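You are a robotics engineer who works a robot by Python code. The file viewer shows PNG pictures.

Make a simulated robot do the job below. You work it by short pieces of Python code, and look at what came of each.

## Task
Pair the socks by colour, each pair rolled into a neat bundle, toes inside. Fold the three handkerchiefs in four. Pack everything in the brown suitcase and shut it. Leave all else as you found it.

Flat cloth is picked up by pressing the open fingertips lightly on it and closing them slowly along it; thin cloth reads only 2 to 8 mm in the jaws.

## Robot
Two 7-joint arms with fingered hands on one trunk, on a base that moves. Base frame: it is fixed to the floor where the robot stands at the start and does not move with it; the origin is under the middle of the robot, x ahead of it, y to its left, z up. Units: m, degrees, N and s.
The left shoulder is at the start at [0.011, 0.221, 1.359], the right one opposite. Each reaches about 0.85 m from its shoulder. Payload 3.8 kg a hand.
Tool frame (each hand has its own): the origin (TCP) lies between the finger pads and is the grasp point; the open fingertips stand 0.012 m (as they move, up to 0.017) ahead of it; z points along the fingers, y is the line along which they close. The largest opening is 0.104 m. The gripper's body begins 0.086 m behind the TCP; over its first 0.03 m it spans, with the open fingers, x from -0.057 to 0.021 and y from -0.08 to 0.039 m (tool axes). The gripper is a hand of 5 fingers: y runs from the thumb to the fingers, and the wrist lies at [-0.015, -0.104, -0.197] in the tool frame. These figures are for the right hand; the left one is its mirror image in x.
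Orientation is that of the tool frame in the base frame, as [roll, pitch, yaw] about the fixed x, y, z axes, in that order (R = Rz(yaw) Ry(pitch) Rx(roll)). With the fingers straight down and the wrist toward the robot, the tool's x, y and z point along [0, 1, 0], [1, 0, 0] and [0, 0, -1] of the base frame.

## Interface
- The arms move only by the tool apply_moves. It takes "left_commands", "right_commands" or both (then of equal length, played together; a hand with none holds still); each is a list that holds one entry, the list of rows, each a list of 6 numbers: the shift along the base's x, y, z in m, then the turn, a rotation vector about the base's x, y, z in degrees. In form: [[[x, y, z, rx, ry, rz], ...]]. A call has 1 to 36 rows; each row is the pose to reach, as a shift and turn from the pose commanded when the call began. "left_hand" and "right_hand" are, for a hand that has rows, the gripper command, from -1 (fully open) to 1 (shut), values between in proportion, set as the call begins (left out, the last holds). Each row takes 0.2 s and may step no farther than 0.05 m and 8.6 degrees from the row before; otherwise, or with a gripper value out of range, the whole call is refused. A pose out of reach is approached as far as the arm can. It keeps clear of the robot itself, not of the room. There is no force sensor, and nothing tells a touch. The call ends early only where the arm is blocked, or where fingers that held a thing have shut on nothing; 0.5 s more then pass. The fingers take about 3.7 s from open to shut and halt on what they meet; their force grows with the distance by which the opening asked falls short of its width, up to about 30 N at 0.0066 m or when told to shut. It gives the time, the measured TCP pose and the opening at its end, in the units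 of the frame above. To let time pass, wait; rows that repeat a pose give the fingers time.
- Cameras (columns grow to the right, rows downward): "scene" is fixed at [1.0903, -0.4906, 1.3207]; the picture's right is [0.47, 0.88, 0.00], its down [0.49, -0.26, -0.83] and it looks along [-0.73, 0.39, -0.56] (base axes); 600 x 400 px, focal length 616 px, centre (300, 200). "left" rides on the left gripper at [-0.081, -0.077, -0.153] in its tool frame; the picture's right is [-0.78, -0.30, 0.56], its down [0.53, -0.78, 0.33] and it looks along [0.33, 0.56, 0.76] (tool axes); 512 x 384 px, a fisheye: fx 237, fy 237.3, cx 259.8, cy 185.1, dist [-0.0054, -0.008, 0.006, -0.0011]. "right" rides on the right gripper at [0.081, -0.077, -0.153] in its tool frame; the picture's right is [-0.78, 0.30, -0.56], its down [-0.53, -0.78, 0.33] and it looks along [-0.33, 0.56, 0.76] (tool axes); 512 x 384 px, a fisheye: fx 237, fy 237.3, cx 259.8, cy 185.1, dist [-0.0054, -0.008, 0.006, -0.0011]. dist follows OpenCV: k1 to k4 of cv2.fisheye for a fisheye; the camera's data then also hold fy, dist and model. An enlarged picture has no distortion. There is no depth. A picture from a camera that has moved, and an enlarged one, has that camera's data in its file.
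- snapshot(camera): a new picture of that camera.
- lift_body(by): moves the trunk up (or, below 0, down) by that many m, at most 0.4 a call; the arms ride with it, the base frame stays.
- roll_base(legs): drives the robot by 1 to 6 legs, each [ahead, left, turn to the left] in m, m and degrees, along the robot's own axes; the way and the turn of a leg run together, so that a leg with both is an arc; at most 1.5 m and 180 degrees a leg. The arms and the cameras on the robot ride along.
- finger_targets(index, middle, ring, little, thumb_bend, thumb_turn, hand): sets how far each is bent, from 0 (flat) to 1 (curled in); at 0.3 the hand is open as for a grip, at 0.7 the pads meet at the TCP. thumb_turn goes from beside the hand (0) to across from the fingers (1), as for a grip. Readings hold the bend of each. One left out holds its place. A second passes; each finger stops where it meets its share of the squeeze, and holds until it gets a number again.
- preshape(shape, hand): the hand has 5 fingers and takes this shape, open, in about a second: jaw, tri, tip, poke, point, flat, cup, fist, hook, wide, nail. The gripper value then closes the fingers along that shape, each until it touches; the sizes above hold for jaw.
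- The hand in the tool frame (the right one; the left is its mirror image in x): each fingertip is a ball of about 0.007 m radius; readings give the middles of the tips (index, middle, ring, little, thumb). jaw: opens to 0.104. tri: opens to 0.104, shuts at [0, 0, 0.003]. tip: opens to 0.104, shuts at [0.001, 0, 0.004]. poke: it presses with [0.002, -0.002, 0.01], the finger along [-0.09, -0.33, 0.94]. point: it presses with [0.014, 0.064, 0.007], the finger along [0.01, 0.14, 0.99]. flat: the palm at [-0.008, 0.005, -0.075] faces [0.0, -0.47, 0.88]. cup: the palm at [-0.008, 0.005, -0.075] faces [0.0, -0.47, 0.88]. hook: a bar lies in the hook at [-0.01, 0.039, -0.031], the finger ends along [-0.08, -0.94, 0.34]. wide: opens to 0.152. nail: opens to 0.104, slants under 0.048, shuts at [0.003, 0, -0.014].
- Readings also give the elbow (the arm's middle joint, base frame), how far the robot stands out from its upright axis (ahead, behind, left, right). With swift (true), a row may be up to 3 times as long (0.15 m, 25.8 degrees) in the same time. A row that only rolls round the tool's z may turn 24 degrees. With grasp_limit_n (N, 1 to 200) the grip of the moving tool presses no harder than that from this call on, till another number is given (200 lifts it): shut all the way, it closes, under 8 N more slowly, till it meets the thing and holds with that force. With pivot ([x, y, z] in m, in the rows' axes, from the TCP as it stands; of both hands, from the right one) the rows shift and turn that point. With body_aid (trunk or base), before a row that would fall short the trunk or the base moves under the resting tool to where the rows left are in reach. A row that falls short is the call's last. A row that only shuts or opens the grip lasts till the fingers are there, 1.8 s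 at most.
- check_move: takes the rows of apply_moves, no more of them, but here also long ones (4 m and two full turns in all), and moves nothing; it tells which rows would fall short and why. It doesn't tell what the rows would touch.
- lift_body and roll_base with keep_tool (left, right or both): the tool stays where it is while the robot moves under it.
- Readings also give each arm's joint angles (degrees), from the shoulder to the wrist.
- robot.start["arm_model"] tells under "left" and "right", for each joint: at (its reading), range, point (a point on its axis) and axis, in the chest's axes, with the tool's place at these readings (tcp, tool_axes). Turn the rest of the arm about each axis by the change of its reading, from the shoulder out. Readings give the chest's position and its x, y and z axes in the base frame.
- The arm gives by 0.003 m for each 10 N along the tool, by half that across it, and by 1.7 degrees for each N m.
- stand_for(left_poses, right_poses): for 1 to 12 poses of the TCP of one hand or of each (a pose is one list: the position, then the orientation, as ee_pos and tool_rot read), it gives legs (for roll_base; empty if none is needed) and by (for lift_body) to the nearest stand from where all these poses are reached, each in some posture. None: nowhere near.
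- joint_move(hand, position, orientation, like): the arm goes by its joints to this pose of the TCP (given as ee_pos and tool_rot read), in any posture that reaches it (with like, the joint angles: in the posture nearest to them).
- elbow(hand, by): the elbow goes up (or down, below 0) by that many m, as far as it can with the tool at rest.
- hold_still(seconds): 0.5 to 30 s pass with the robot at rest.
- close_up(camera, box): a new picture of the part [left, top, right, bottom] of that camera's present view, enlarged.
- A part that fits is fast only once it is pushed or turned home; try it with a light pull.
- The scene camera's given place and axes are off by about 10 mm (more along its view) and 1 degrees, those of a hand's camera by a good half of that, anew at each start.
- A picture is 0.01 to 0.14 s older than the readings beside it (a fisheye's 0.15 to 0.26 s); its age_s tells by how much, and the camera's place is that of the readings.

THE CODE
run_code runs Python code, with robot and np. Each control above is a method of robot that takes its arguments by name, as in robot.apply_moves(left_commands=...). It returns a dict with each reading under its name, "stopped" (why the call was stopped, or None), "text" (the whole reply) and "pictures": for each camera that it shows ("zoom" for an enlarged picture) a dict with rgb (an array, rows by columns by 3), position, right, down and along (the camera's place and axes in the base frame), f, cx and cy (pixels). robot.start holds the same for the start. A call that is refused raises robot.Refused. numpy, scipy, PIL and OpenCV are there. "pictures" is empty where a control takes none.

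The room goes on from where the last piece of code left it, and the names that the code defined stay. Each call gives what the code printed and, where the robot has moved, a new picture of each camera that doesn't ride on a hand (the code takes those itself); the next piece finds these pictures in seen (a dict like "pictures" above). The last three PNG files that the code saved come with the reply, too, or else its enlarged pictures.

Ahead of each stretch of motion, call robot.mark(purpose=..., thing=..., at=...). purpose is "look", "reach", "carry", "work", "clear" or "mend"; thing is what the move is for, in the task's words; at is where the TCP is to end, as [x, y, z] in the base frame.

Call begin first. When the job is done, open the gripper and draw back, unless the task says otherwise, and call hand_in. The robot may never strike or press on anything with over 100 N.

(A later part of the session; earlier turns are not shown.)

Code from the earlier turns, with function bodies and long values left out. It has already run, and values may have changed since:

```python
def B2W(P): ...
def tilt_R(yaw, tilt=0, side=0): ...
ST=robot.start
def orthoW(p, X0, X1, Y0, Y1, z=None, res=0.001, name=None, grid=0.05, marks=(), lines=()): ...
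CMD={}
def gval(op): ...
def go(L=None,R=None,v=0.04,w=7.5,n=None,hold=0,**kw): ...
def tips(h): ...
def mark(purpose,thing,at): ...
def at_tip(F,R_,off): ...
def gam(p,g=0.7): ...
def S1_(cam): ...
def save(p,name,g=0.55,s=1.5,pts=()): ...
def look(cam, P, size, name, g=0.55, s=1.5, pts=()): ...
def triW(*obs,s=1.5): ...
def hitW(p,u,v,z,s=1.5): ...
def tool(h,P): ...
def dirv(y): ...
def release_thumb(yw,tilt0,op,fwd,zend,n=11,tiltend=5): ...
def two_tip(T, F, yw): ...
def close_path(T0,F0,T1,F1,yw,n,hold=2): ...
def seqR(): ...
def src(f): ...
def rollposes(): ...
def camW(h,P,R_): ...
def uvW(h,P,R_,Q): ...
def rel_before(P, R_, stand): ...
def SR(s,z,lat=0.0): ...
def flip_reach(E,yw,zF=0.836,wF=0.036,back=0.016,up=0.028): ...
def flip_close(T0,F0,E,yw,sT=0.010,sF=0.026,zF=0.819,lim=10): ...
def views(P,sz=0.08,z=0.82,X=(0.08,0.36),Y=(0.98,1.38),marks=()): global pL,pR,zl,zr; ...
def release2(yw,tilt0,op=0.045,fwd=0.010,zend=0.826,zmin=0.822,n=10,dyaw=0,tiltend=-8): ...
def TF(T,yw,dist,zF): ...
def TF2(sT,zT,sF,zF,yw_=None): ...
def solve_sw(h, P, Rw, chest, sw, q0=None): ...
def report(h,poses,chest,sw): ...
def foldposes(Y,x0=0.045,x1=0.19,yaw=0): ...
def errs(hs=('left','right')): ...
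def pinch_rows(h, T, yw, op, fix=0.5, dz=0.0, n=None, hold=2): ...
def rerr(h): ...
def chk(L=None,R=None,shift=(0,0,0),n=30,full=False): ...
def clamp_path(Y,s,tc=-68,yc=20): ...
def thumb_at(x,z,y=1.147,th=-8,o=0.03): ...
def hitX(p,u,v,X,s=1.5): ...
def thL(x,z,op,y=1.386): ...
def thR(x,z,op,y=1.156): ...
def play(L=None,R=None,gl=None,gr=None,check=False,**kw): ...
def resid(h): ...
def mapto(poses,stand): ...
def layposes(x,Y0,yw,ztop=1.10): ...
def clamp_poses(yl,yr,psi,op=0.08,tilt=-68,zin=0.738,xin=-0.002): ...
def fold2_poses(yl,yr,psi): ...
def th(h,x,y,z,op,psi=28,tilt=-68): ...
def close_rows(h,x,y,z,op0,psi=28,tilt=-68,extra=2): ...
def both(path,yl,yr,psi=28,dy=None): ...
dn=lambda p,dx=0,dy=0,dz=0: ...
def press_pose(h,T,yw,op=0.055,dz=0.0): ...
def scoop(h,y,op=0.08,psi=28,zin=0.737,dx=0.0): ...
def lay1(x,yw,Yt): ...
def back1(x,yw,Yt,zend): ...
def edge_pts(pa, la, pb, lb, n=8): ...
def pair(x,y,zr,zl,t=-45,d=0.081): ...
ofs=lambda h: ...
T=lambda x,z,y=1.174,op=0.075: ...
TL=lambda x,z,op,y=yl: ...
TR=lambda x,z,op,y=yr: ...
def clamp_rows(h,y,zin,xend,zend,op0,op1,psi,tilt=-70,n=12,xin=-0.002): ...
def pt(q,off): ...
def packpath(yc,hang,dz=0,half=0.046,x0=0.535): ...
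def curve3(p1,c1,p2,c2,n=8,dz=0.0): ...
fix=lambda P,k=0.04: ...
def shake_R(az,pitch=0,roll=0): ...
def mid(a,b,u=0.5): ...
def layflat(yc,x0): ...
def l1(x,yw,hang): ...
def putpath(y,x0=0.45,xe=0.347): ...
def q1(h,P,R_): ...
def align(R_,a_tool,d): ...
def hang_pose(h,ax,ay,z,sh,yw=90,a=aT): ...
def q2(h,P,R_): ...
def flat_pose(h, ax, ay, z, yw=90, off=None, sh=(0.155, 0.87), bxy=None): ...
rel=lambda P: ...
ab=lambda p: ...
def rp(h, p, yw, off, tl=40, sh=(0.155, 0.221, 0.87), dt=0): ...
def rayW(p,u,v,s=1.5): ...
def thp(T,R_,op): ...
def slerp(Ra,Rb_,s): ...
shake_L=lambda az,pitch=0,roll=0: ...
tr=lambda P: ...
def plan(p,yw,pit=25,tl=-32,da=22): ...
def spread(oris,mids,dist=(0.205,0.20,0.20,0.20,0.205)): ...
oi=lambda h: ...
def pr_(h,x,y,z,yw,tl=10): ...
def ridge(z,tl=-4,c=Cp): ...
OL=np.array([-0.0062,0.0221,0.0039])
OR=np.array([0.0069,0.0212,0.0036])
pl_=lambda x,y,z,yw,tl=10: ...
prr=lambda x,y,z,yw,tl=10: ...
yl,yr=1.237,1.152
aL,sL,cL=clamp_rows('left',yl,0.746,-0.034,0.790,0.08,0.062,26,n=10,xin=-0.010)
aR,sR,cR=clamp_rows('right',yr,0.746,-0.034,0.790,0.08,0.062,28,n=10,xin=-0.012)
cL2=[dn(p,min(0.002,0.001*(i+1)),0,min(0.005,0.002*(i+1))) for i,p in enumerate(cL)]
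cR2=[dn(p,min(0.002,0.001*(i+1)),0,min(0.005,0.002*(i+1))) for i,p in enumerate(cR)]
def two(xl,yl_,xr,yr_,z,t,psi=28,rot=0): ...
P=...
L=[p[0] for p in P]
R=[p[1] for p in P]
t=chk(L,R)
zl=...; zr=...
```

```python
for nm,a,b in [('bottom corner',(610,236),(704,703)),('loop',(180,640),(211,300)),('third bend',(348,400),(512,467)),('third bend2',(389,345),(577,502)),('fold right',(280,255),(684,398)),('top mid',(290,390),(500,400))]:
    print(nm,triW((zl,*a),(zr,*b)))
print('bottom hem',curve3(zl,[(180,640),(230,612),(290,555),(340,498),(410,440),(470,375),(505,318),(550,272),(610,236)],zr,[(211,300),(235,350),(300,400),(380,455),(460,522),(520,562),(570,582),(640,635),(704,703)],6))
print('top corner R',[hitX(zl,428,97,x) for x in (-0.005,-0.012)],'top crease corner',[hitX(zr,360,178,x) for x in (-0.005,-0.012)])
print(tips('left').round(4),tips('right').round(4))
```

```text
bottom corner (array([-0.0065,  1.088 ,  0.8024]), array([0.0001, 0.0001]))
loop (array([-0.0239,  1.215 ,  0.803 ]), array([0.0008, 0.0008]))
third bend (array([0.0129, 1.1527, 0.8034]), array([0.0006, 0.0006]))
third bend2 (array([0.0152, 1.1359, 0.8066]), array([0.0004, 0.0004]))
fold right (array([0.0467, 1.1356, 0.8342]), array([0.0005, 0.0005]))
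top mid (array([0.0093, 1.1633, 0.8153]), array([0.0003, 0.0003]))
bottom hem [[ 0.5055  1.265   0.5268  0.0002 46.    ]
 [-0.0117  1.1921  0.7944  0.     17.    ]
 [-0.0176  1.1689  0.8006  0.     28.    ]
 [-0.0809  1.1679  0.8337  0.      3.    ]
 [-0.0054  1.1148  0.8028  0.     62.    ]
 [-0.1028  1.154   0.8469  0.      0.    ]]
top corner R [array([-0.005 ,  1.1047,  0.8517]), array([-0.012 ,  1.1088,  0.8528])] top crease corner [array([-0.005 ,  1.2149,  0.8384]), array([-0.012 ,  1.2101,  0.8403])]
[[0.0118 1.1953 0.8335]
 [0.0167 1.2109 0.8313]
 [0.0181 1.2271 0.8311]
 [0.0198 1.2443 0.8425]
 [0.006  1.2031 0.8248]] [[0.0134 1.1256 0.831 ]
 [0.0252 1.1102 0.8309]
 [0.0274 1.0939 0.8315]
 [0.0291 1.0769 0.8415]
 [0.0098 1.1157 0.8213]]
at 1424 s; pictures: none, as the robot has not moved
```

```python
print(OL,OR,ofs('right'))
o0=np.array(ofs('right')); oR=np.array(OR)
F=np.array([0.012,1.116,0.807])
R=[at_tip([0.011,1.119,0.822],tilt_R(28,-25),o0),at_tip([0.012,1.116,0.814],tilt_R(24,0),o0),at_tip(F,tilt_R(22,6),o0)]
L=[(np.array([0.002,1.203,0.831]),tilt_R(-26,-49)),(np.array([-0.003,1.202,0.829]),tilt_R(-27,-51)),(np.array([-0.004,1.202,0.828]),tilt_R(-27,-52))]
op=[at_tip(F,tilt_R(22,6+4*u),o0+(oR-o0)*u) for u in (0.05,0.22,0.4,0.58,0.76,0.92,1,1)]
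t=chk(L+[L[-1]]*len(op),R+op,n=36); print(t)
if t.startswith('every'):
    mark('work','blue handkerchief',R[-1][0])
    r=go(L,R,v=0.006,w=6); errs(('right',))
    zl=look('left',[0.005,1.125,0.815],0.055,'a',g=0.5)
```

```text
[-0.0062  0.0221  0.0039] [0.0069 0.0212 0.0036] [-0.0021  0.0029  0.0047]
every row is in reach
t1427.1 left [-0.0042  1.2013  0.8274] err [-0.0002 -0.0007 -0.0006] 0.2 deg open 0.0 q [59.4, 35.5, -114.3, 96.1, -62.5, -61.2, 131.4]
t1427.1 right [0.0085 1.118  0.8147] err [-0.0005  0.001   0.0027] 0.3 deg open 0.0 q [25.4, 18.6, -34.6, 95.8, 21.1, -72.4, 13.0]
right z cmd 0.8120 meas 0.8147 tips z [0.8105 0.8088 0.8143 0.8262 0.8112] tool [[0.0076, 0.0022, 0.004], [-0.0117, 0.0036, 0.0055], [0.0009, -0.0105, 0.0046]]
at 1427 s; pictures: scene, a.png
```

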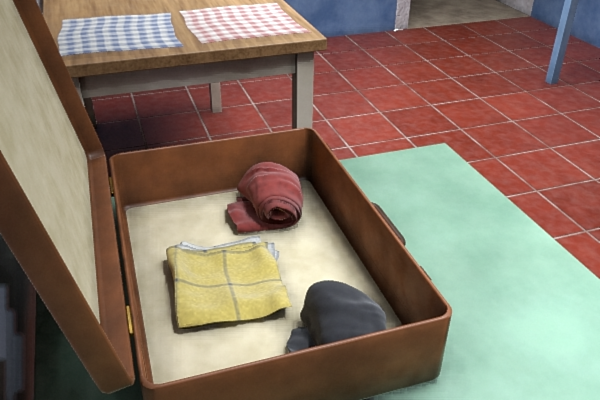

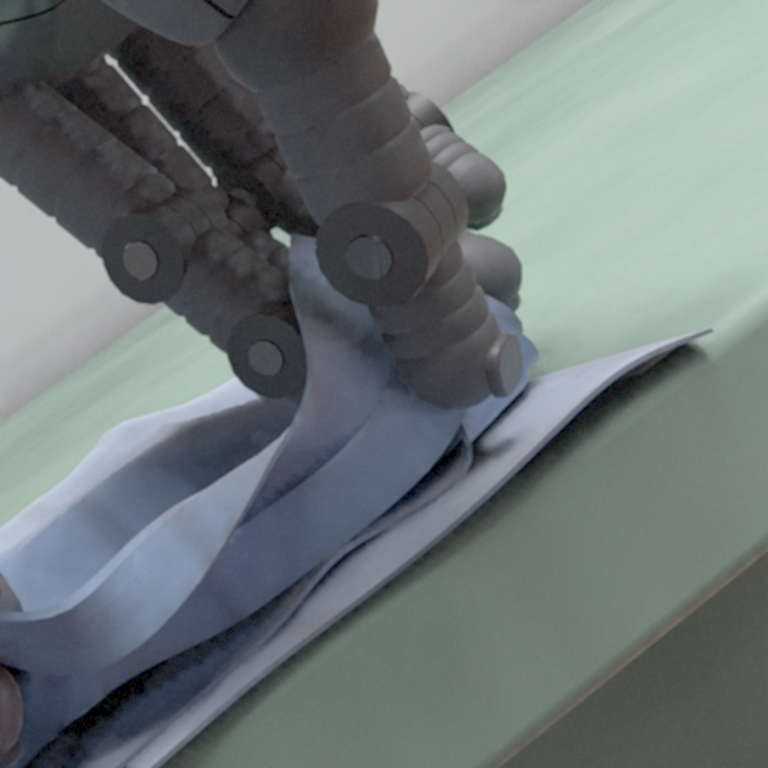

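```python
oM=np.array([-0.002,0.0212,0.0042]); F=np.array([0.012,1.116,0.809])
op=[at_tip(F,tilt_R(22,6+4*u),o0+(oM-o0)*u) for u in (0.05,0.22,0.4,0.58,0.76,0.92,1,1)]
mark('clear','blue handkerchief',op[-1][0])
r=play(None,op,gr=gval(0.03)); errs(('right',))
zl=look('left',[0.005,1.125,0.815],0.055,'a',g=0.5); zr=look('right',[0.01,1.17,0.81],0.09,'b',g=0.5)
```

```text
t1428.8 right [-0.0072  1.11    0.8168] err [ 0.0002 -0.0003 -0.    ] 0.3 deg open 0.0296 q [25.4, 19.3, -34.5, 97.6, 22.2, -77.5, 13.3]
right z cmd 0.8168 meas 0.8168 tips z [0.8084 0.8088 0.813  0.8246 0.8173] tool [[0.0059, 0.0215, 0.0048], [-0.011, 0.0216, 0.0044], [-0.0001, -0.0233, 0.0035]]
at 1429 s; pictures: scene, a.png, b.png
```

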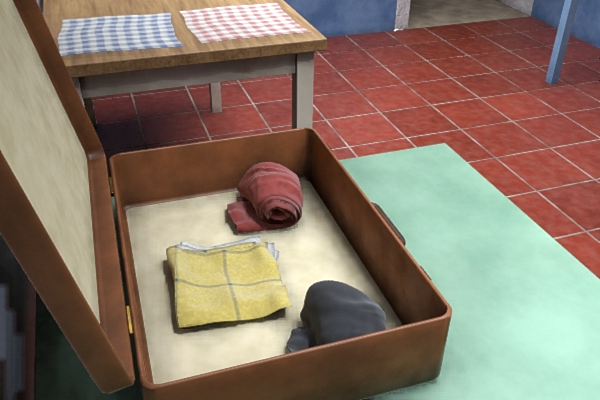

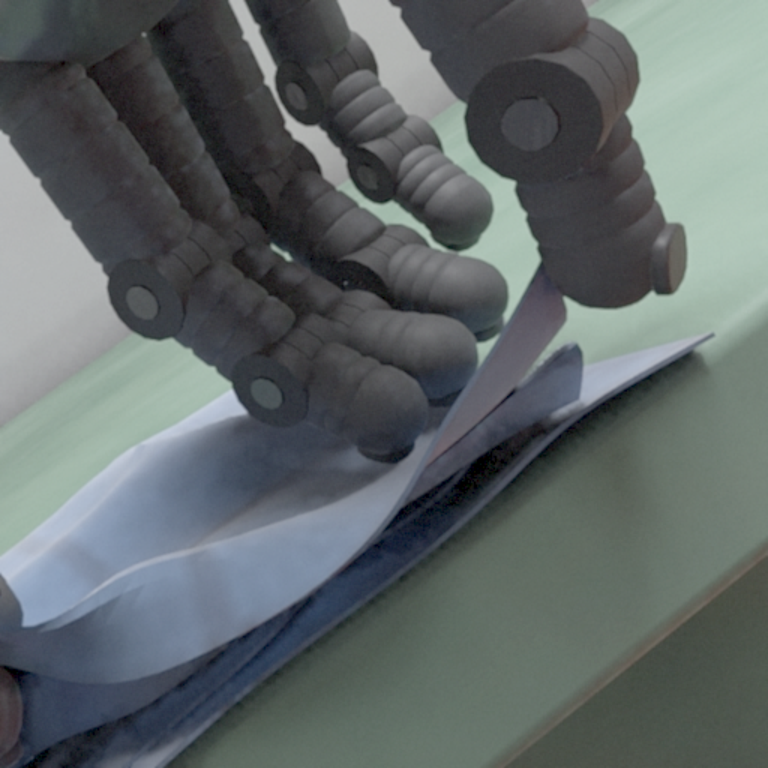

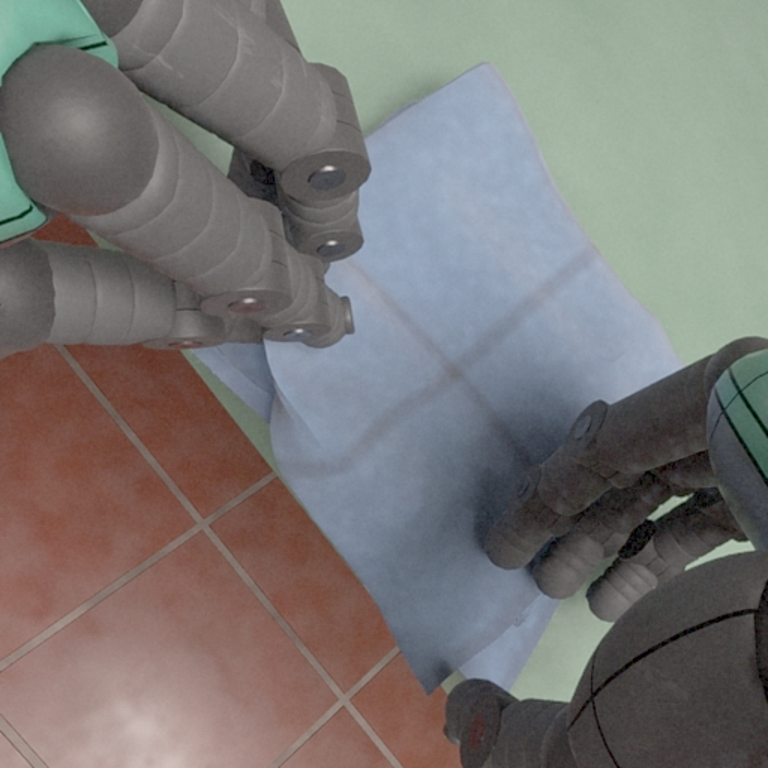

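```python
orthoW(gam(S1_('right'),0.55),-0.08,0.16,1.05,1.29,z=0.81,res=0.0004,name='a',grid=0.02)
print('top corner',triW((zl,543,265),(zr,429,694)))
print('bottom corner',hitW(zl,714,335,0.802))
```

```text
top corner (array([-0.0357,  1.1135,  0.8245]), array([0.0017, 0.0017]))
bottom corner [-0.029  1.097  0.802]
at 1429 s; pictures: a.png
```

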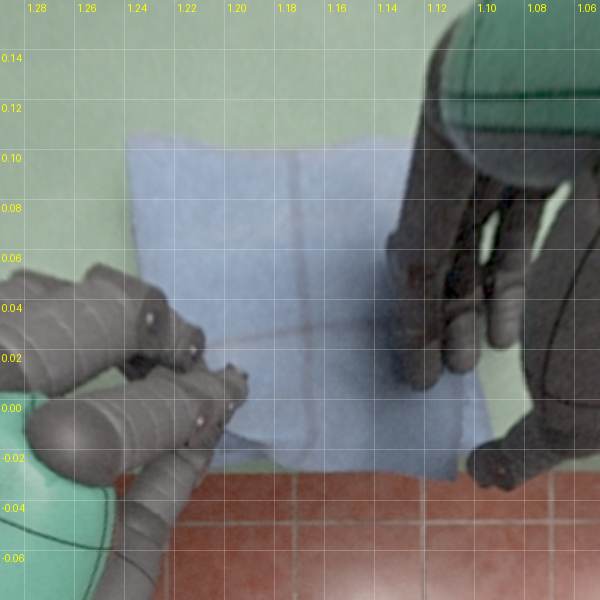

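```python
pm=lambda x,y,z,yw=15,tl=10: at_tip([x,y,z],tilt_R(yw,tl),oM)
app=[pm(0.016,1.118,0.826,20),pm(0.034,1.138,0.838,17),pm(0.044,1.152,0.828)]; dwn=[pm(0.044,1.153,0.8065)]
y=1.202
L=[(np.array([-0.007,y+0.001,0.829]),tilt_R(-27,-53))]
L2=[(np.array([-0.030,y+0.012,0.826]),tilt_R(-25,-55)),(np.array([-0.062,y+0.022,0.822]),tilt_R(-22,-58)),(np.array([-0.10,y+0.028,0.815]),tilt_R(-18,-64))]
t=chk([CMD['left']]*4+L+L2,app+dwn*5,n=36); print(t)
if t.startswith('every'):
    mark('reach','blue handkerchief',dwn[0][0])
    r=go(None,app,v=0.015,w=5); r=go(None,dwn,v=0.006); errs(('right',))
    if resid('right')[0]<0.005:
        mark('clear','blue handkerchief',L2[-1][0])
        r=play(L*2,None,gl=gval(0.026))
        r=go(L2,None,v=0.012)
    orthoW(gam(S1_('right'),0.55),-0.08,0.16,1.05,1.29,z=0.81,res=0.0004,name='a',grid=0.02)
    zl=look('left',[-0.01,1.165,0.80],0.08,'b',g=0.5)
```

```text
every row is in reach
t1430.8 right [0.0238 1.1482 0.8363] err [-0.0002 -0.0005  0.0005] 0.3 deg open 0.0296 q [33.5, 12.8, -38.5, 89.7, 18.2, -80.3, 22.3]
t1432.2 right [0.0239 1.1495 0.8147] err [-0.0001 -0.0002  0.0004] 0.3 deg open 0.0296 q [32.4, 12.4, -39.1, 87.1, 17.4, -77.0, 22.1]
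right z cmd 0.8143 meas 0.8147 tips z [0.8062 0.8066 0.8107 0.8222 0.8153] tool [[0.0059, 0.0215, 0.0048], [-0.011, 0.0216, 0.0044], [-0.0001, -0.0233, 0.0035]]
t1433.1 left [-0.007   1.2026  0.8288] err [-0.     -0.0004 -0.0002] 0.3 deg open 0.0252 q [59.0, 35.9, -114.4, 96.5, -63.5, -62.0, 131.4]
t1435.6 left [-0.1     1.2292  0.8149] err [ 0.     -0.0008 -0.0001] 0.2 deg open 0.027 q [45.8, 34.3, -117.8, 97.0, -75.7, -87.6, 128.3]
at 1436 s; pictures: scene, a.png, b.png
```

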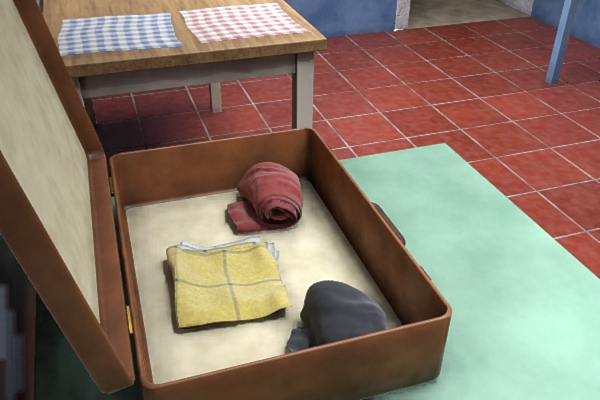

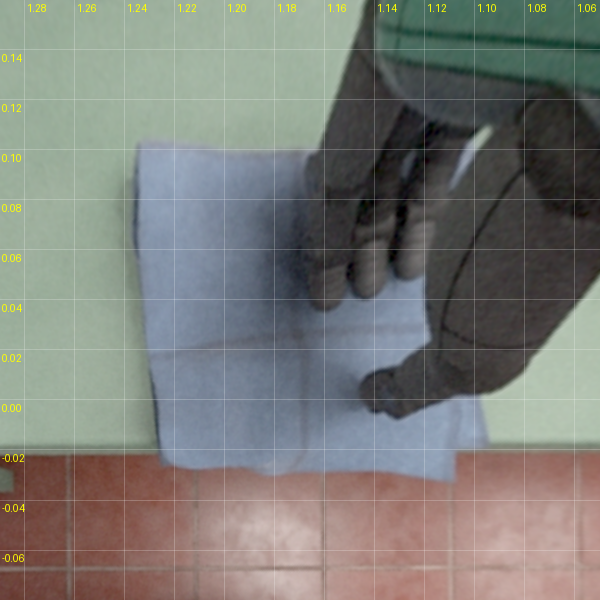

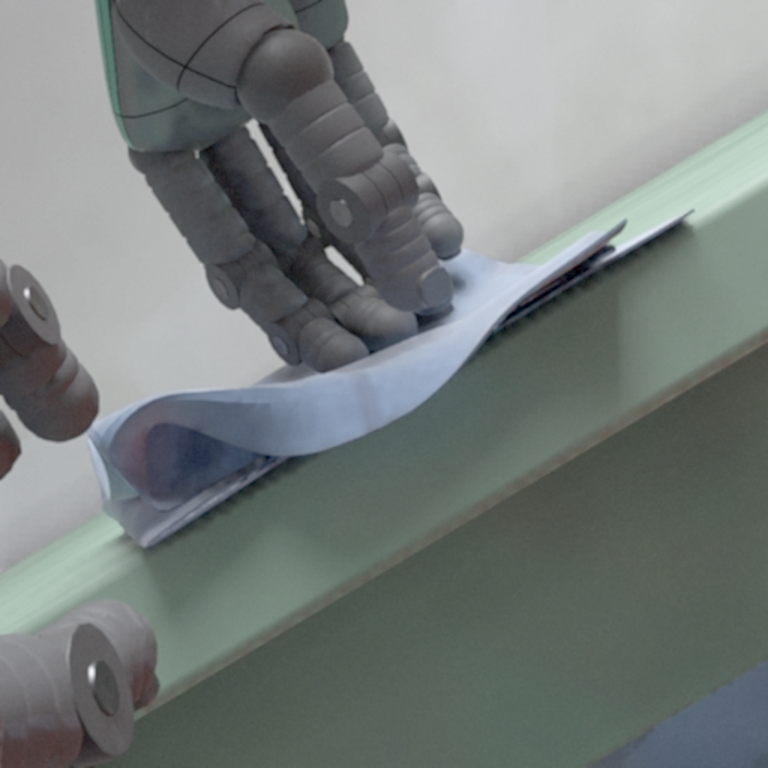

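```python
yl=1.205
aL,sL,cL=clamp_rows('left',yl,0.730,-0.033,0.790,0.095,0.066,14,xin=-0.004,n=13)
Rr=[pm(0.040,1.153,0.8052),pm(0.008,1.153,0.8052)]
Lp=[th('left',-0.105,yl+0.018,0.755,0.095,15,-68),th('left',-0.085,yl+0.008,0.738,0.095,14,-70)]
t=chk(Lp+aL[1:]+sL+cL,Rr+[Rr[-1]]*(len(aL)-1+len(sL)+len(cL)),n=36); print(t)
if t.startswith('every'):
    mark('work','blue handkerchief',Rr[-1][0])
    r=go(Lp,Rr,v=0.01,n=12,gl=gval(0.095)); errs(('right',))
    orthoW(gam(S1_('right'),0.55),-0.08,0.16,1.05,1.29,z=0.81,res=0.0004,name='a',grid=0.02)
    zl=look('left',[-0.025,1.165,0.785],0.075,'b',g=0.5)
```

```text
left hand would fall short: row 4, 5, 6, 7 (row 4: the arm would meet the robot's body; short by 0.007 m and 2.0 degrees; another posture of the arm reaches the last pose; with body_aid the robot looks for a place from which the rows are in reach)
at 1436 s; pictures: scene
```

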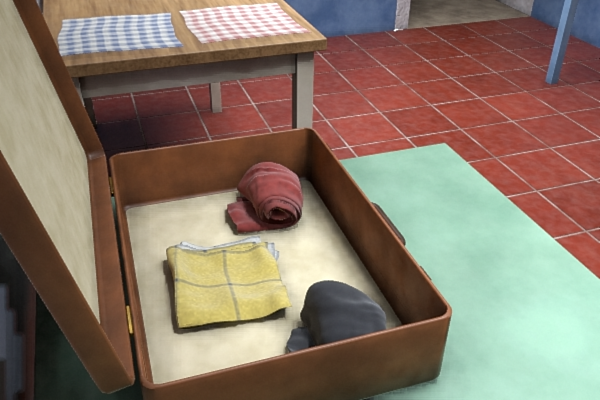

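```python
for ps in (16,20,24):
    aL,sL,cL=clamp_rows('left',yl,0.730,-0.033,0.790,0.095,0.066,ps,xin=-0.004,n=13)
    Lp=[th('left',-0.098,yl+0.02,0.757,0.095,25,-68),th('left',-0.078,yl+0.01,0.738,0.095,24,-70)]
    t=chk(Lp+aL[1:]+sL+cL,Rr+[Rr[-1]]*(len(aL)-1+len(sL)+len(cL)),n=36); print(ps,t)
```

```text
16 every row is in reach
20 every row is in reach
24 every row is in reach
at 1436 s; pictures: scene
```

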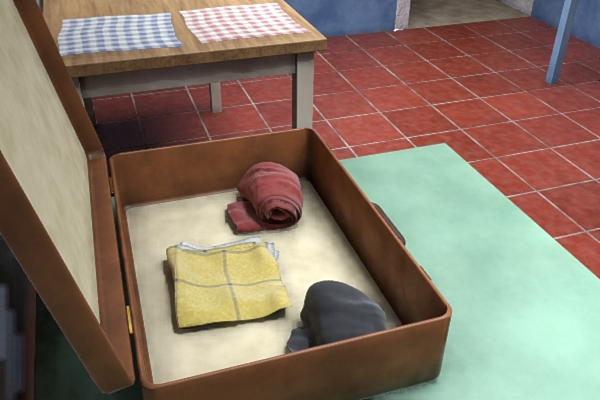

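```python
mark('work','blue handkerchief',Rr[-1][0])
r=go(Lp,Rr,v=0.01,n=12,gl=gval(0.095)); errs(('right',))
orthoW(gam(S1_('right'),0.55),-0.08,0.16,1.05,1.29,z=0.81,res=0.0004,name='a',grid=0.02)
zl=look('left',[-0.025,1.165,0.785],0.075,'b',g=0.5)
```

```text
t1438.4 left [-0.063   1.2082  0.792 ] err [ 0.0003 -0.0002  0.0008] 0.2 deg open 0.0951 q [45.4, 26.6, -117.4, 79.1, -81.6, -85.2, 140.9]
t1438.4 right [-0.0121  1.1496  0.8131] err [-0.0001 -0.0001  0.0001] 0.2 deg open 0.0307 q [27.1, 15.0, -39.7, 95.9, 15.2, -79.5, 25.3]
right z cmd 0.8130 meas 0.8131 tips z [0.8046 0.805  0.8092 0.8207 0.8137] tool [[0.0059, 0.0215, 0.0048], [-0.011, 0.0216, 0.0044], [-0.0001, -0.0233, 0.0035]]
at 1439 s; pictures: scene, a.png, b.png
```

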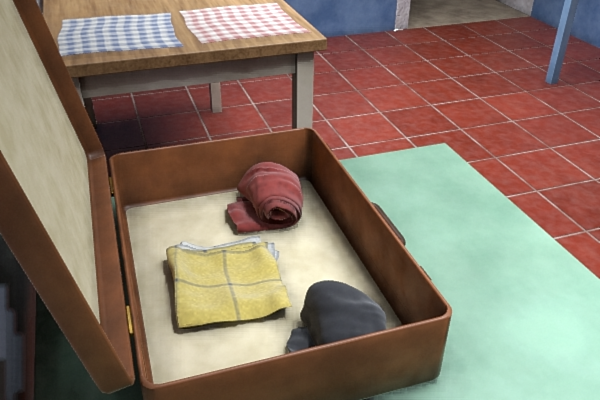

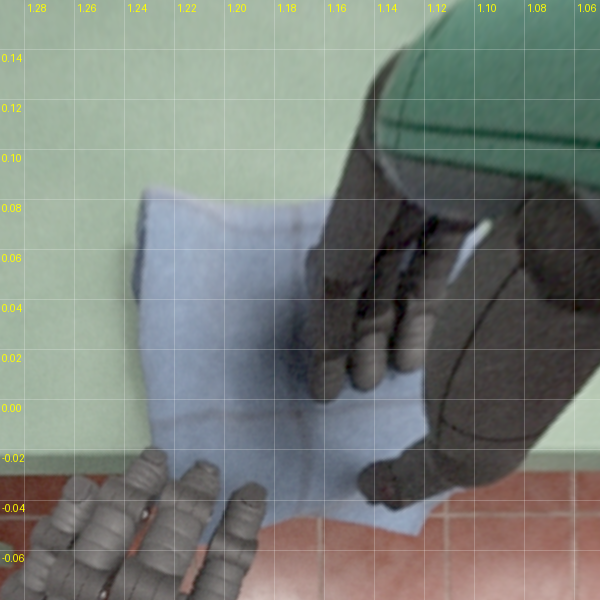

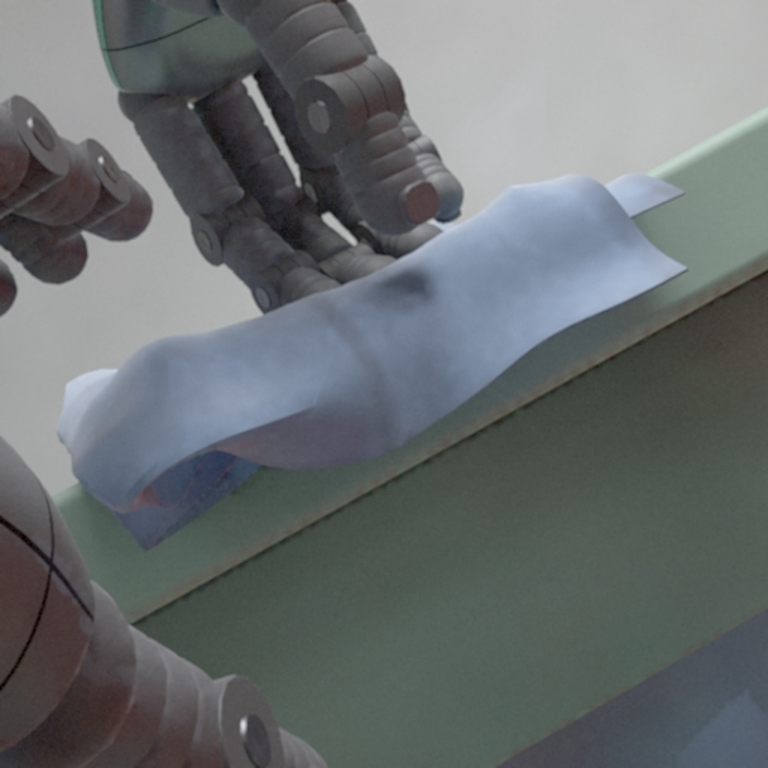

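```python
print(B2W(zl['position']))
for nm,u,v in [('bottom corner',685,193),('top corner',688,269),('low loop corner',146,550),('top mid',405,441),('top loop',125,514)]:
    print(nm,[hitX(zl,u,v,x).tolist() for x in (-0.025,-0.035,-0.045,-0.055)])
zr=look('right',[-0.03,1.16,0.795],0.08,'a',g=0.5)
z2=look('left',[-0.03,1.21,0.785],0.035,'b',g=0.4)
```

```text
[-0.2485  1.2056  0.7699]
bottom corner [[-0.025, 1.0856, 0.7871], [-0.035, 1.0909, 0.7863], [-0.045, 1.0963, 0.7856], [-0.055, 1.1017, 0.7848]]
top corner [[-0.025, 1.0948, 0.7728], [-0.035, 1.0997, 0.7727], [-0.045, 1.1047, 0.7726], [-0.055, 1.1096, 0.7724]]
low loop corner [[-0.025, 1.2235, 0.7764], [-0.035, 1.2227, 0.7761], [-0.045, 1.2219, 0.7758], [-0.055, 1.2211, 0.7755]]
top mid [[-0.025, 1.1657, 0.7702], [-0.035, 1.1675, 0.7702], [-0.045, 1.1693, 0.7702], [-0.055, 1.1711, 0.7702]]
top loop [[-0.025, 1.224, 0.7848], [-0.035, 1.2232, 0.7841], [-0.045, 1.2223, 0.7835], [-0.055, 1.2215, 0.7828]]
at 1439 s; pictures: a.png, b.png
```

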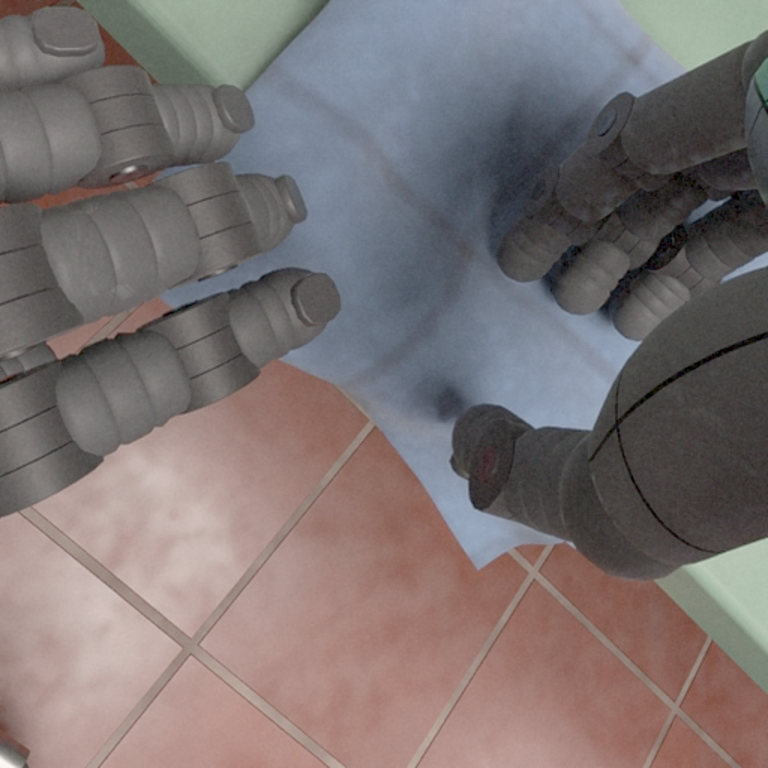

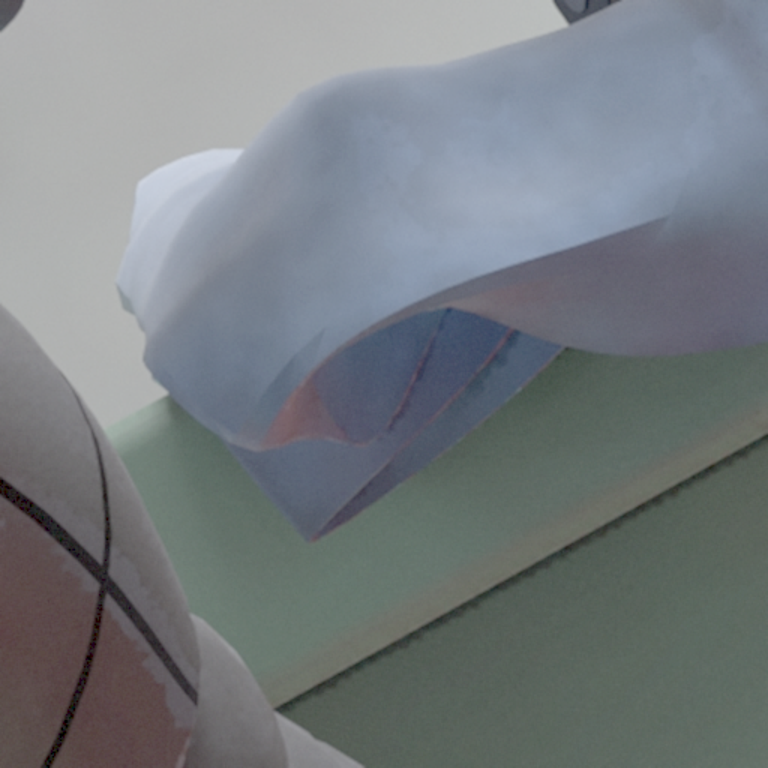

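```python
yl=1.204
aL,sL,cL=clamp_rows('left',yl,0.738,-0.031,0.790,0.095,0.066,17,xin=-0.006,n=12)
Rr=[pm(0.007,1.153,0.8038),pm(0.001,1.153,0.8038)]
t=chk(aL[1:]+sL+cL,Rr+[Rr[-1]]*(len(aL)-3+len(sL)+len(cL)),n=36); print(t)
if t.startswith('every'):
    mark('reach','blue handkerchief',sL[-1][0])
    r=go(aL[1:],Rr,v=0.014,w=5); errs(('right',))
    if resid('left')[0]<0.004: r=play(sL,None,gl=gval(0.066))
    print(tips('left')[4])
    z2=look('left',[-0.035,1.20,0.795],0.04,'a',g=0.4); zl=look('left',[-0.025,1.14,0.785],0.06,'b',g=0.45); zr=look('right',[-0.03,1.19,0.795],0.06,'c',g=0.5)
```

```text
every row is in reach
t1440.9 left [0.0096 1.1988 0.7916] err [ 0.0002 -0.0004  0.0004] 0.1 deg open 0.0951 q [46.1, 18.6, -112.0, 66.5, -74.8, -81.7, 142.6]
t1440.9 right [-0.0183  1.1494  0.8127] err [ 0.0006 -0.0003  0.0011] 0.3 deg open 0.0302 q [26.0, 15.5, -39.8, 97.3, 14.8, -79.6, 25.8]
right z cmd 0.8116 meas 0.8127 tips z [0.8043 0.8047 0.8088 0.8204 0.8132] tool [[0.0059, 0.0215, 0.0048], [-0.011, 0.0216, 0.0044], [-0.0001, -0.0233, 0.0035]]
t1443.8 left [-0.0206  1.2002  0.8303] err [-0.0003 -0.0006  0.0007] 0.2 deg open 0.0667 q [48.5, 25.7, -112.7, 82.9, -74.3, -84.1, 133.8]
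[-0.0316  1.2039  0.7911]
at 1444 s; pictures: scene, a.png, b.png, c.png
```

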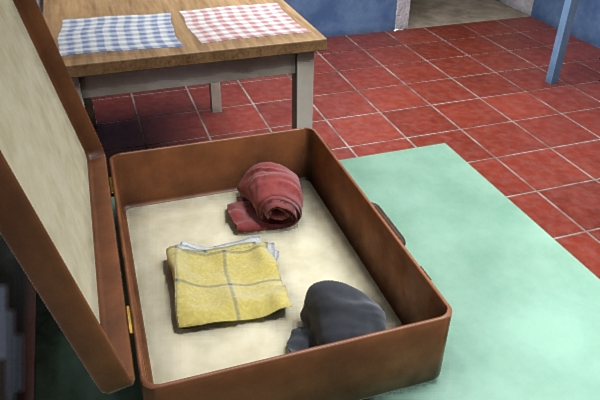

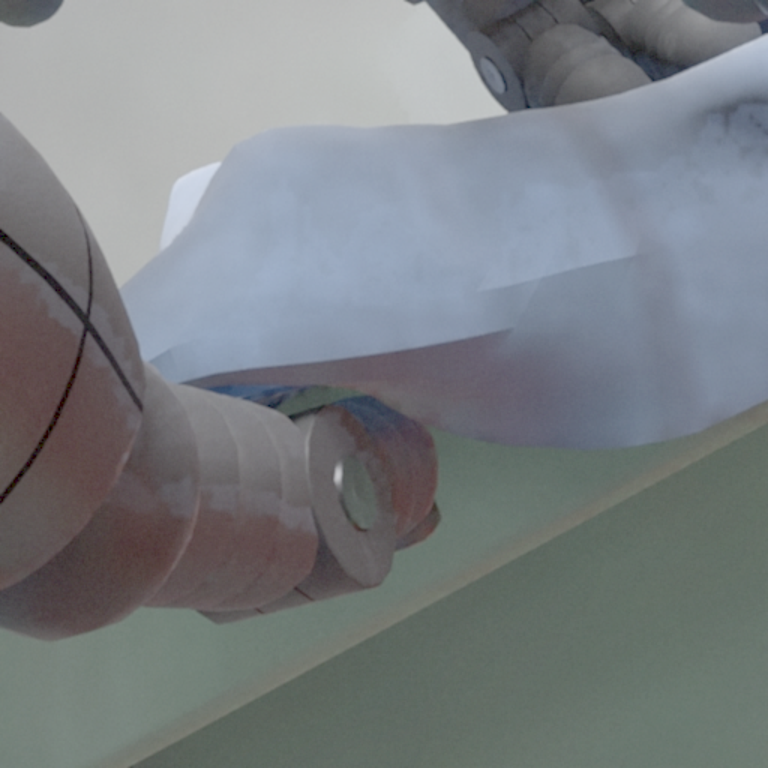

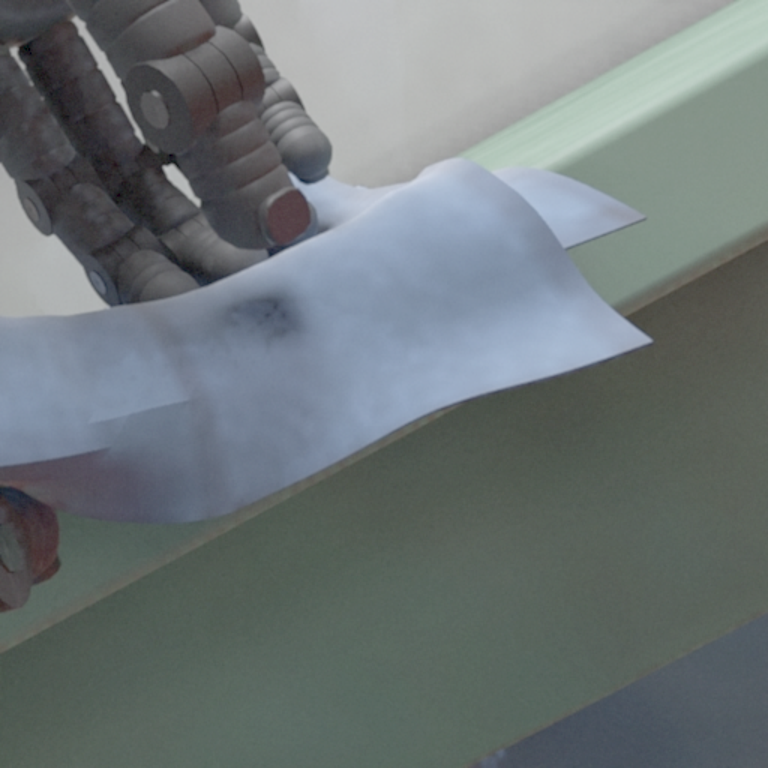

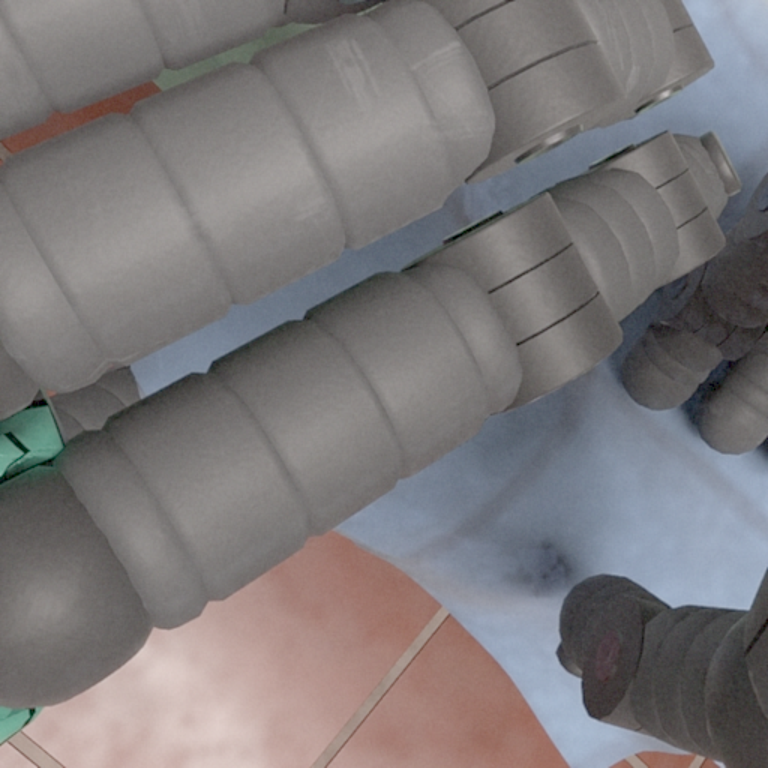

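```python
cL2=[dn(p,0.001,0,0.002) for p in cL]
r=play(cL2,None,gl=1,grasp_limit_n=12); print(ST['left_opening'])
yr=1.125
aR,sR,cR=clamp_rows('right',yr,0.735,-0.031,0.792,0.092,0.066,30,xin=-0.004,n=12)
pre=[dn(CMD['right'],-0.002,-0.004,0.03),(np.array([-0.06,1.09,0.875]),tilt_R(26,-25)),(np.array([-0.09,1.09,0.83]),tilt_R(30,-58))]
# the left hand turns its wrist outward a little to make room
pl,Rl=CMD['left']; Lw=[(pl,tilt_R(-19,-69)),(pl,tilt_R(-25,-69)),(pl,tilt_R(-26,-69)),(pl,tilt_R(-26,-69))]
t=chk(Lw+[Lw[-1]]*(len(aR)-1+len(sR)+len(cR)),pre+aR+sR+cR,n=36); print(t)
if t.startswith('every'):
    mark('reach','blue handkerchief',sR[-1][0])
    r=go(None,pre[:1],v=0.02)
    r=go(Lw[1:],pre[1:]+aR[:1],v=0.03,w=7,gr=gval(0.092))
    zl=look('left',[-0.025,1.125,0.775],0.055,'a',g=0.45); zr=look('right',[-0.025,1.17,0.785],0.06,'b',g=0.45); z3=look('right',[-0.025,1.115,0.78],0.045,'c',g=0.45)
```

```text
t1449.8 left [-0.0311  1.2034  0.8043] err [-0.001  -0.0006  0.0038] 0.5 deg open 0.0 q [45.2, 23.3, -113.1, 76.7, -76.5, -85.8, 137.1]
0.0
every row is in reach
t1450.7 right [-0.022   1.1455  0.8421] err [-0.001  -0.0002  0.0005] 0.2 deg open 0.0304 q [27.0, 16.1, -38.6, 101.4, 16.2, -84.4, 25.7]
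t1453.9 left [-0.0326  1.2042  0.8039] err [-0.0025  0.0001  0.0034] 0.7 deg open 0.0 q [48.7, 26.8, -116.4, 78.1, -81.0, -80.5, 143.5]
t1453.9 right [-0.0519  1.1207  0.7979] err [-0.0015 -0.      0.0011] 0.3 deg open 0.0943 q [-9.1, 13.8, -20.0, 79.5, -7.1, 45.9, 15.1]
at 1454 s; pictures: scene, a.png, b.png, c.png
```

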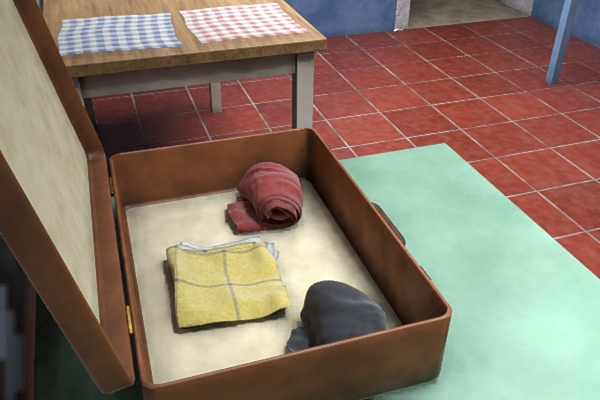

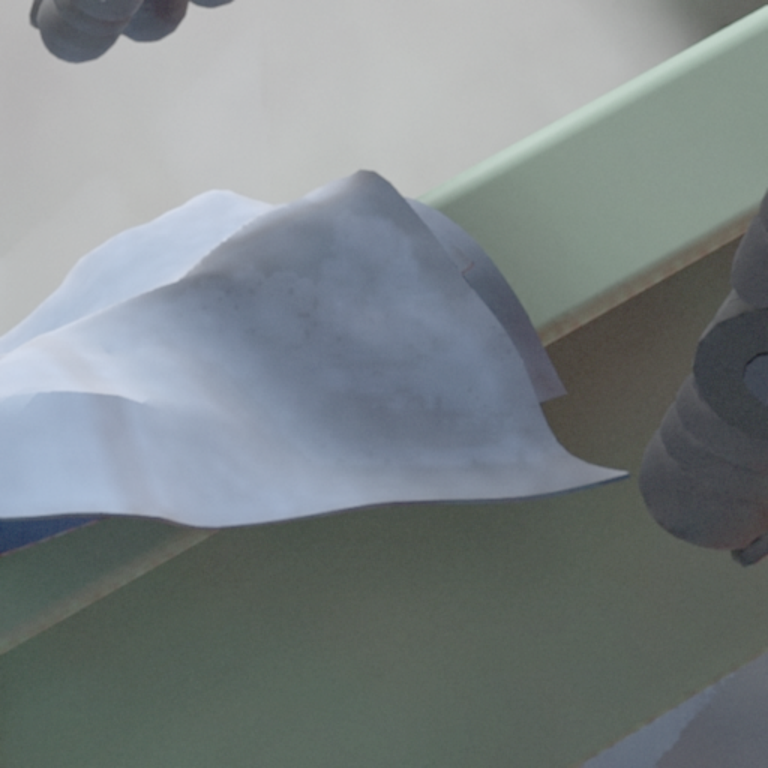

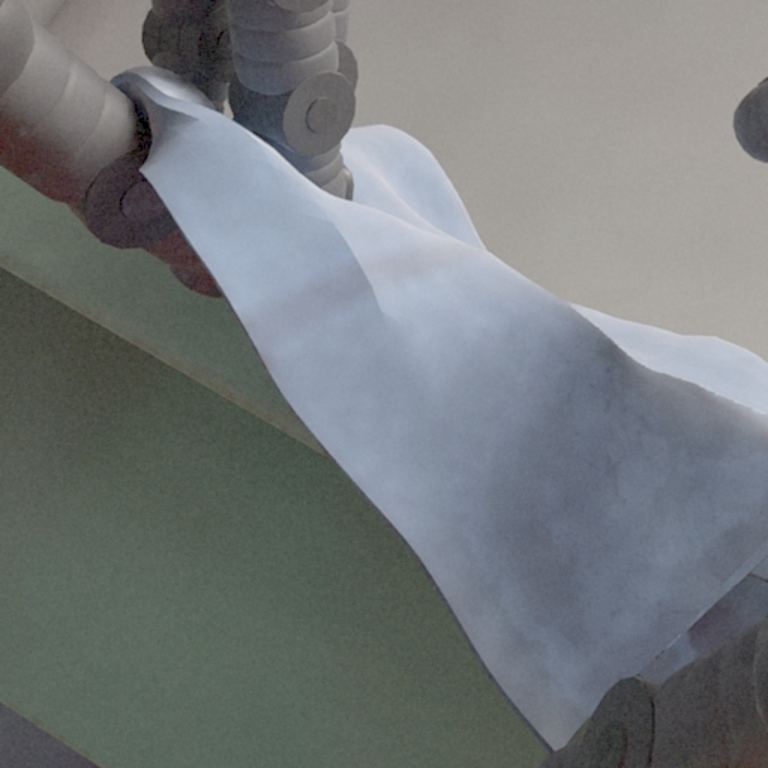

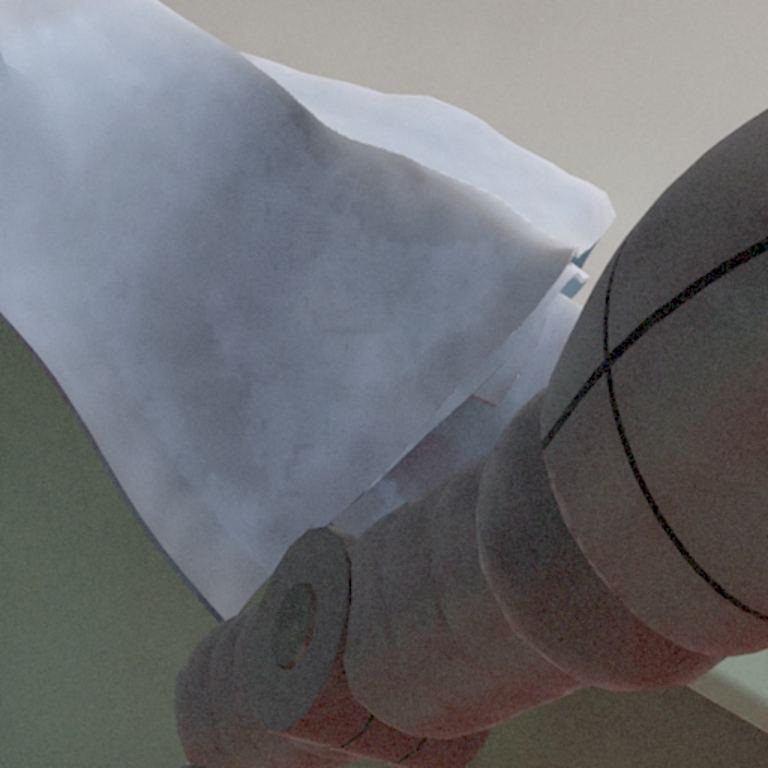

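```python
print('third corner',triW((zl,470,263),(z3,495,404)))
print('top corner',[hitX(zl,628,474,x).tolist() for x in (-0.025,-0.035,-0.045,-0.055)])
print('bottom corner',[hitX(zl,565,395,x).tolist() for x in (-0.02,-0.03)])
print('ridge',triW((zl,362,171),(z3,575,249)))
print('hem',triW((zl,390,503),(zr,415,555)),triW((zl,213,527),(zr,290,403)))
print(tips('right').round(3))
```

```text
third corner (array([-0.0289,  1.1024,  0.7832]), array([0.0008, 0.0008]))
top corner [[-0.025, 1.0992, 0.7437], [-0.035, 1.1048, 0.7457], [-0.045, 1.1104, 0.7478], [-0.055, 1.1161, 0.7498]]
bottom corner [[-0.02, 1.0974, 0.7574], [-0.03, 1.1029, 0.7587]]
ridge (array([-0.0166,  1.1018,  0.8056]), array([0.0011, 0.0011]))
hem (array([-0.0591,  1.1463,  0.7629]), array([0.0011, 0.0011])) (array([-0.0676,  1.1694,  0.772 ]), array([0.0014, 0.0014]))
[[-0.035  1.137  0.846]
 [-0.027  1.122  0.846]
 [-0.022  1.106  0.848]
 [-0.029  1.084  0.854]
 [-0.065  1.113  0.746]]
at 1454 s; pictures: none, as the robot has not moved
```

```python
yr=1.124
aR,sR,cR=clamp_rows('right',yr,0.733,-0.033,0.791,0.092,0.066,30,xin=-0.004,n=12)
Le=[dn(CMD['left'],-0.005,0,0.006)]
t=chk(Le*len(aR[1:]+sR+cR),aR[1:]+sR+cR,n=36); print(t)
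if t.startswith('every'):
    r=go(Le*2,aR[1:],v=0.016,w=5)
    if resid('right')[0]<0.004: r=play(None,sR,gr=gval(0.066))
    zl=look('left',[-0.04,1.125,0.795],0.05,'a',g=0.45); zr=look('right',[-0.04,1.17,0.795],0.06,'b',g=0.45)
```

```text
every row is in reach
t1455.6 left [-0.0352  1.2041  0.8067] err [-0.0001  0.      0.0002] 0.1 deg open 0.0 q [49.0, 27.8, -116.4, 80.2, -80.9, -80.1, 142.7]
t1455.6 right [0.0099 1.1317 0.7851] err [ 0.0004 -0.0002  0.0003] 0.1 deg open 0.0943 q [3.4, 9.8, -21.7, 64.9, -7.5, 47.7, 16.2]
t1458.4 right [-0.0234  1.1292  0.8303] err [-0.0001 -0.0004 -0.0003] 0.1 deg open 0.0653 q [-7.0, 14.3, -20.6, 84.6, -7.0, 38.9, 16.6]
at 1458 s; pictures: scene, a.png, b.png
```

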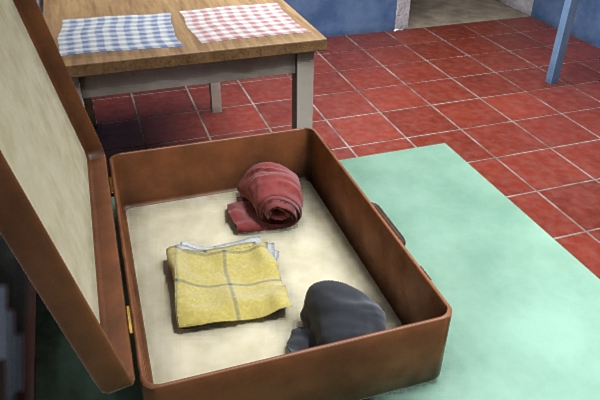

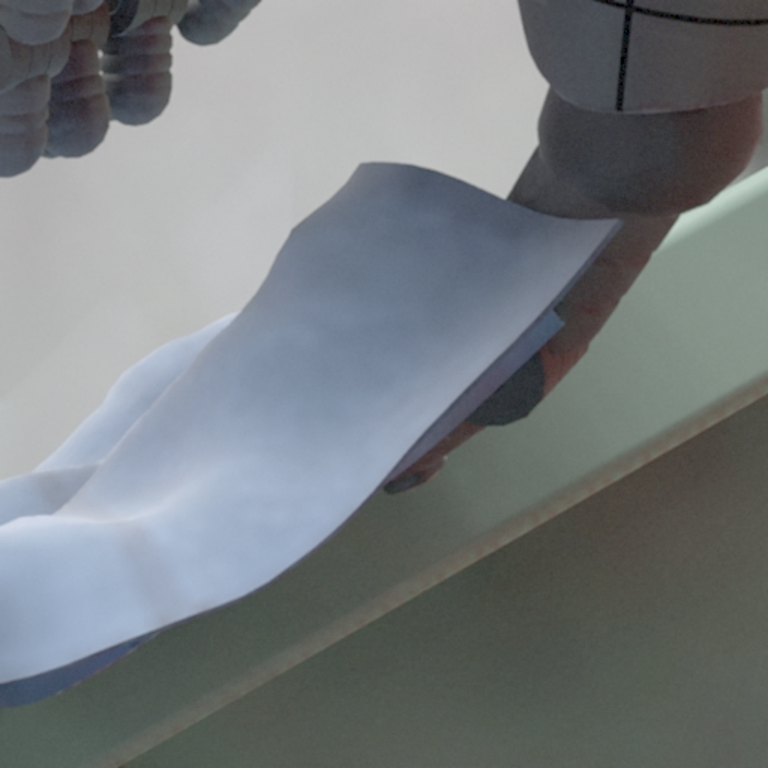

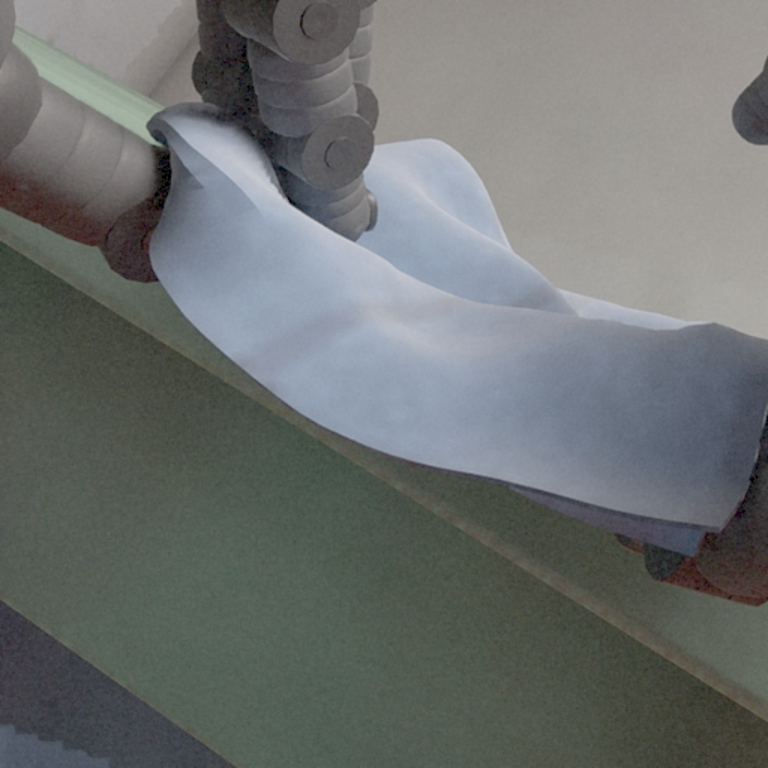

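```python
cR2=[dn(p,0.0,0,min(0.005,0.002*(i+1))) for i,p in enumerate(cR)]
r=play(None,cR2,gr=1,grasp_limit_n=12); print(ST['right_opening'])
up=[(-0.028,0.835,-60),(-0.003,0.90,-47),(0.01,0.97,-35),(0.03,1.05,-25)]
L,R=both(up,1.205,1.123); t=chk(L,R,n=36); print(t)
if t.startswith('every'):
    mark('carry','blue handkerchief',[0.44,0.21,0.86])
    r=go(L,R,v=0.022,w=5)
    zl=look('left',[0.03,1.164,0.995],0.10,'a',g=0.55); zr=look('right',[0.03,1.164,0.995],0.10,'b',g=0.55)
    print(ST['stands out'])
```

```text
t1464.0 right [-0.0329  1.1237  0.8057] err [ 0.0001 -0.0002  0.0012] 0.3 deg open 0.0 q [-6.6, 13.6, -20.6, 79.0, -6.9, 44.1, 15.6]
0.0
every row is in reach
t1467.4 left [0.0294 1.2047 1.0507] err [-0.0006 -0.0003  0.0007] 0.2 deg open 0.0 q [106.8, 44.8, -111.0, 121.0, 26.7, -45.4, 83.5]
t1467.4 right [0.0301 1.1228 1.0503] err [ 0.0001 -0.0002  0.0003] 0.3 deg open 0.0 q [36.7, 38.6, -34.3, 122.9, 32.4, -62.1, 25.3]
[0.58, 0.34, 0.48, 0.46]
at 1468 s; pictures: scene, a.png, b.png
```

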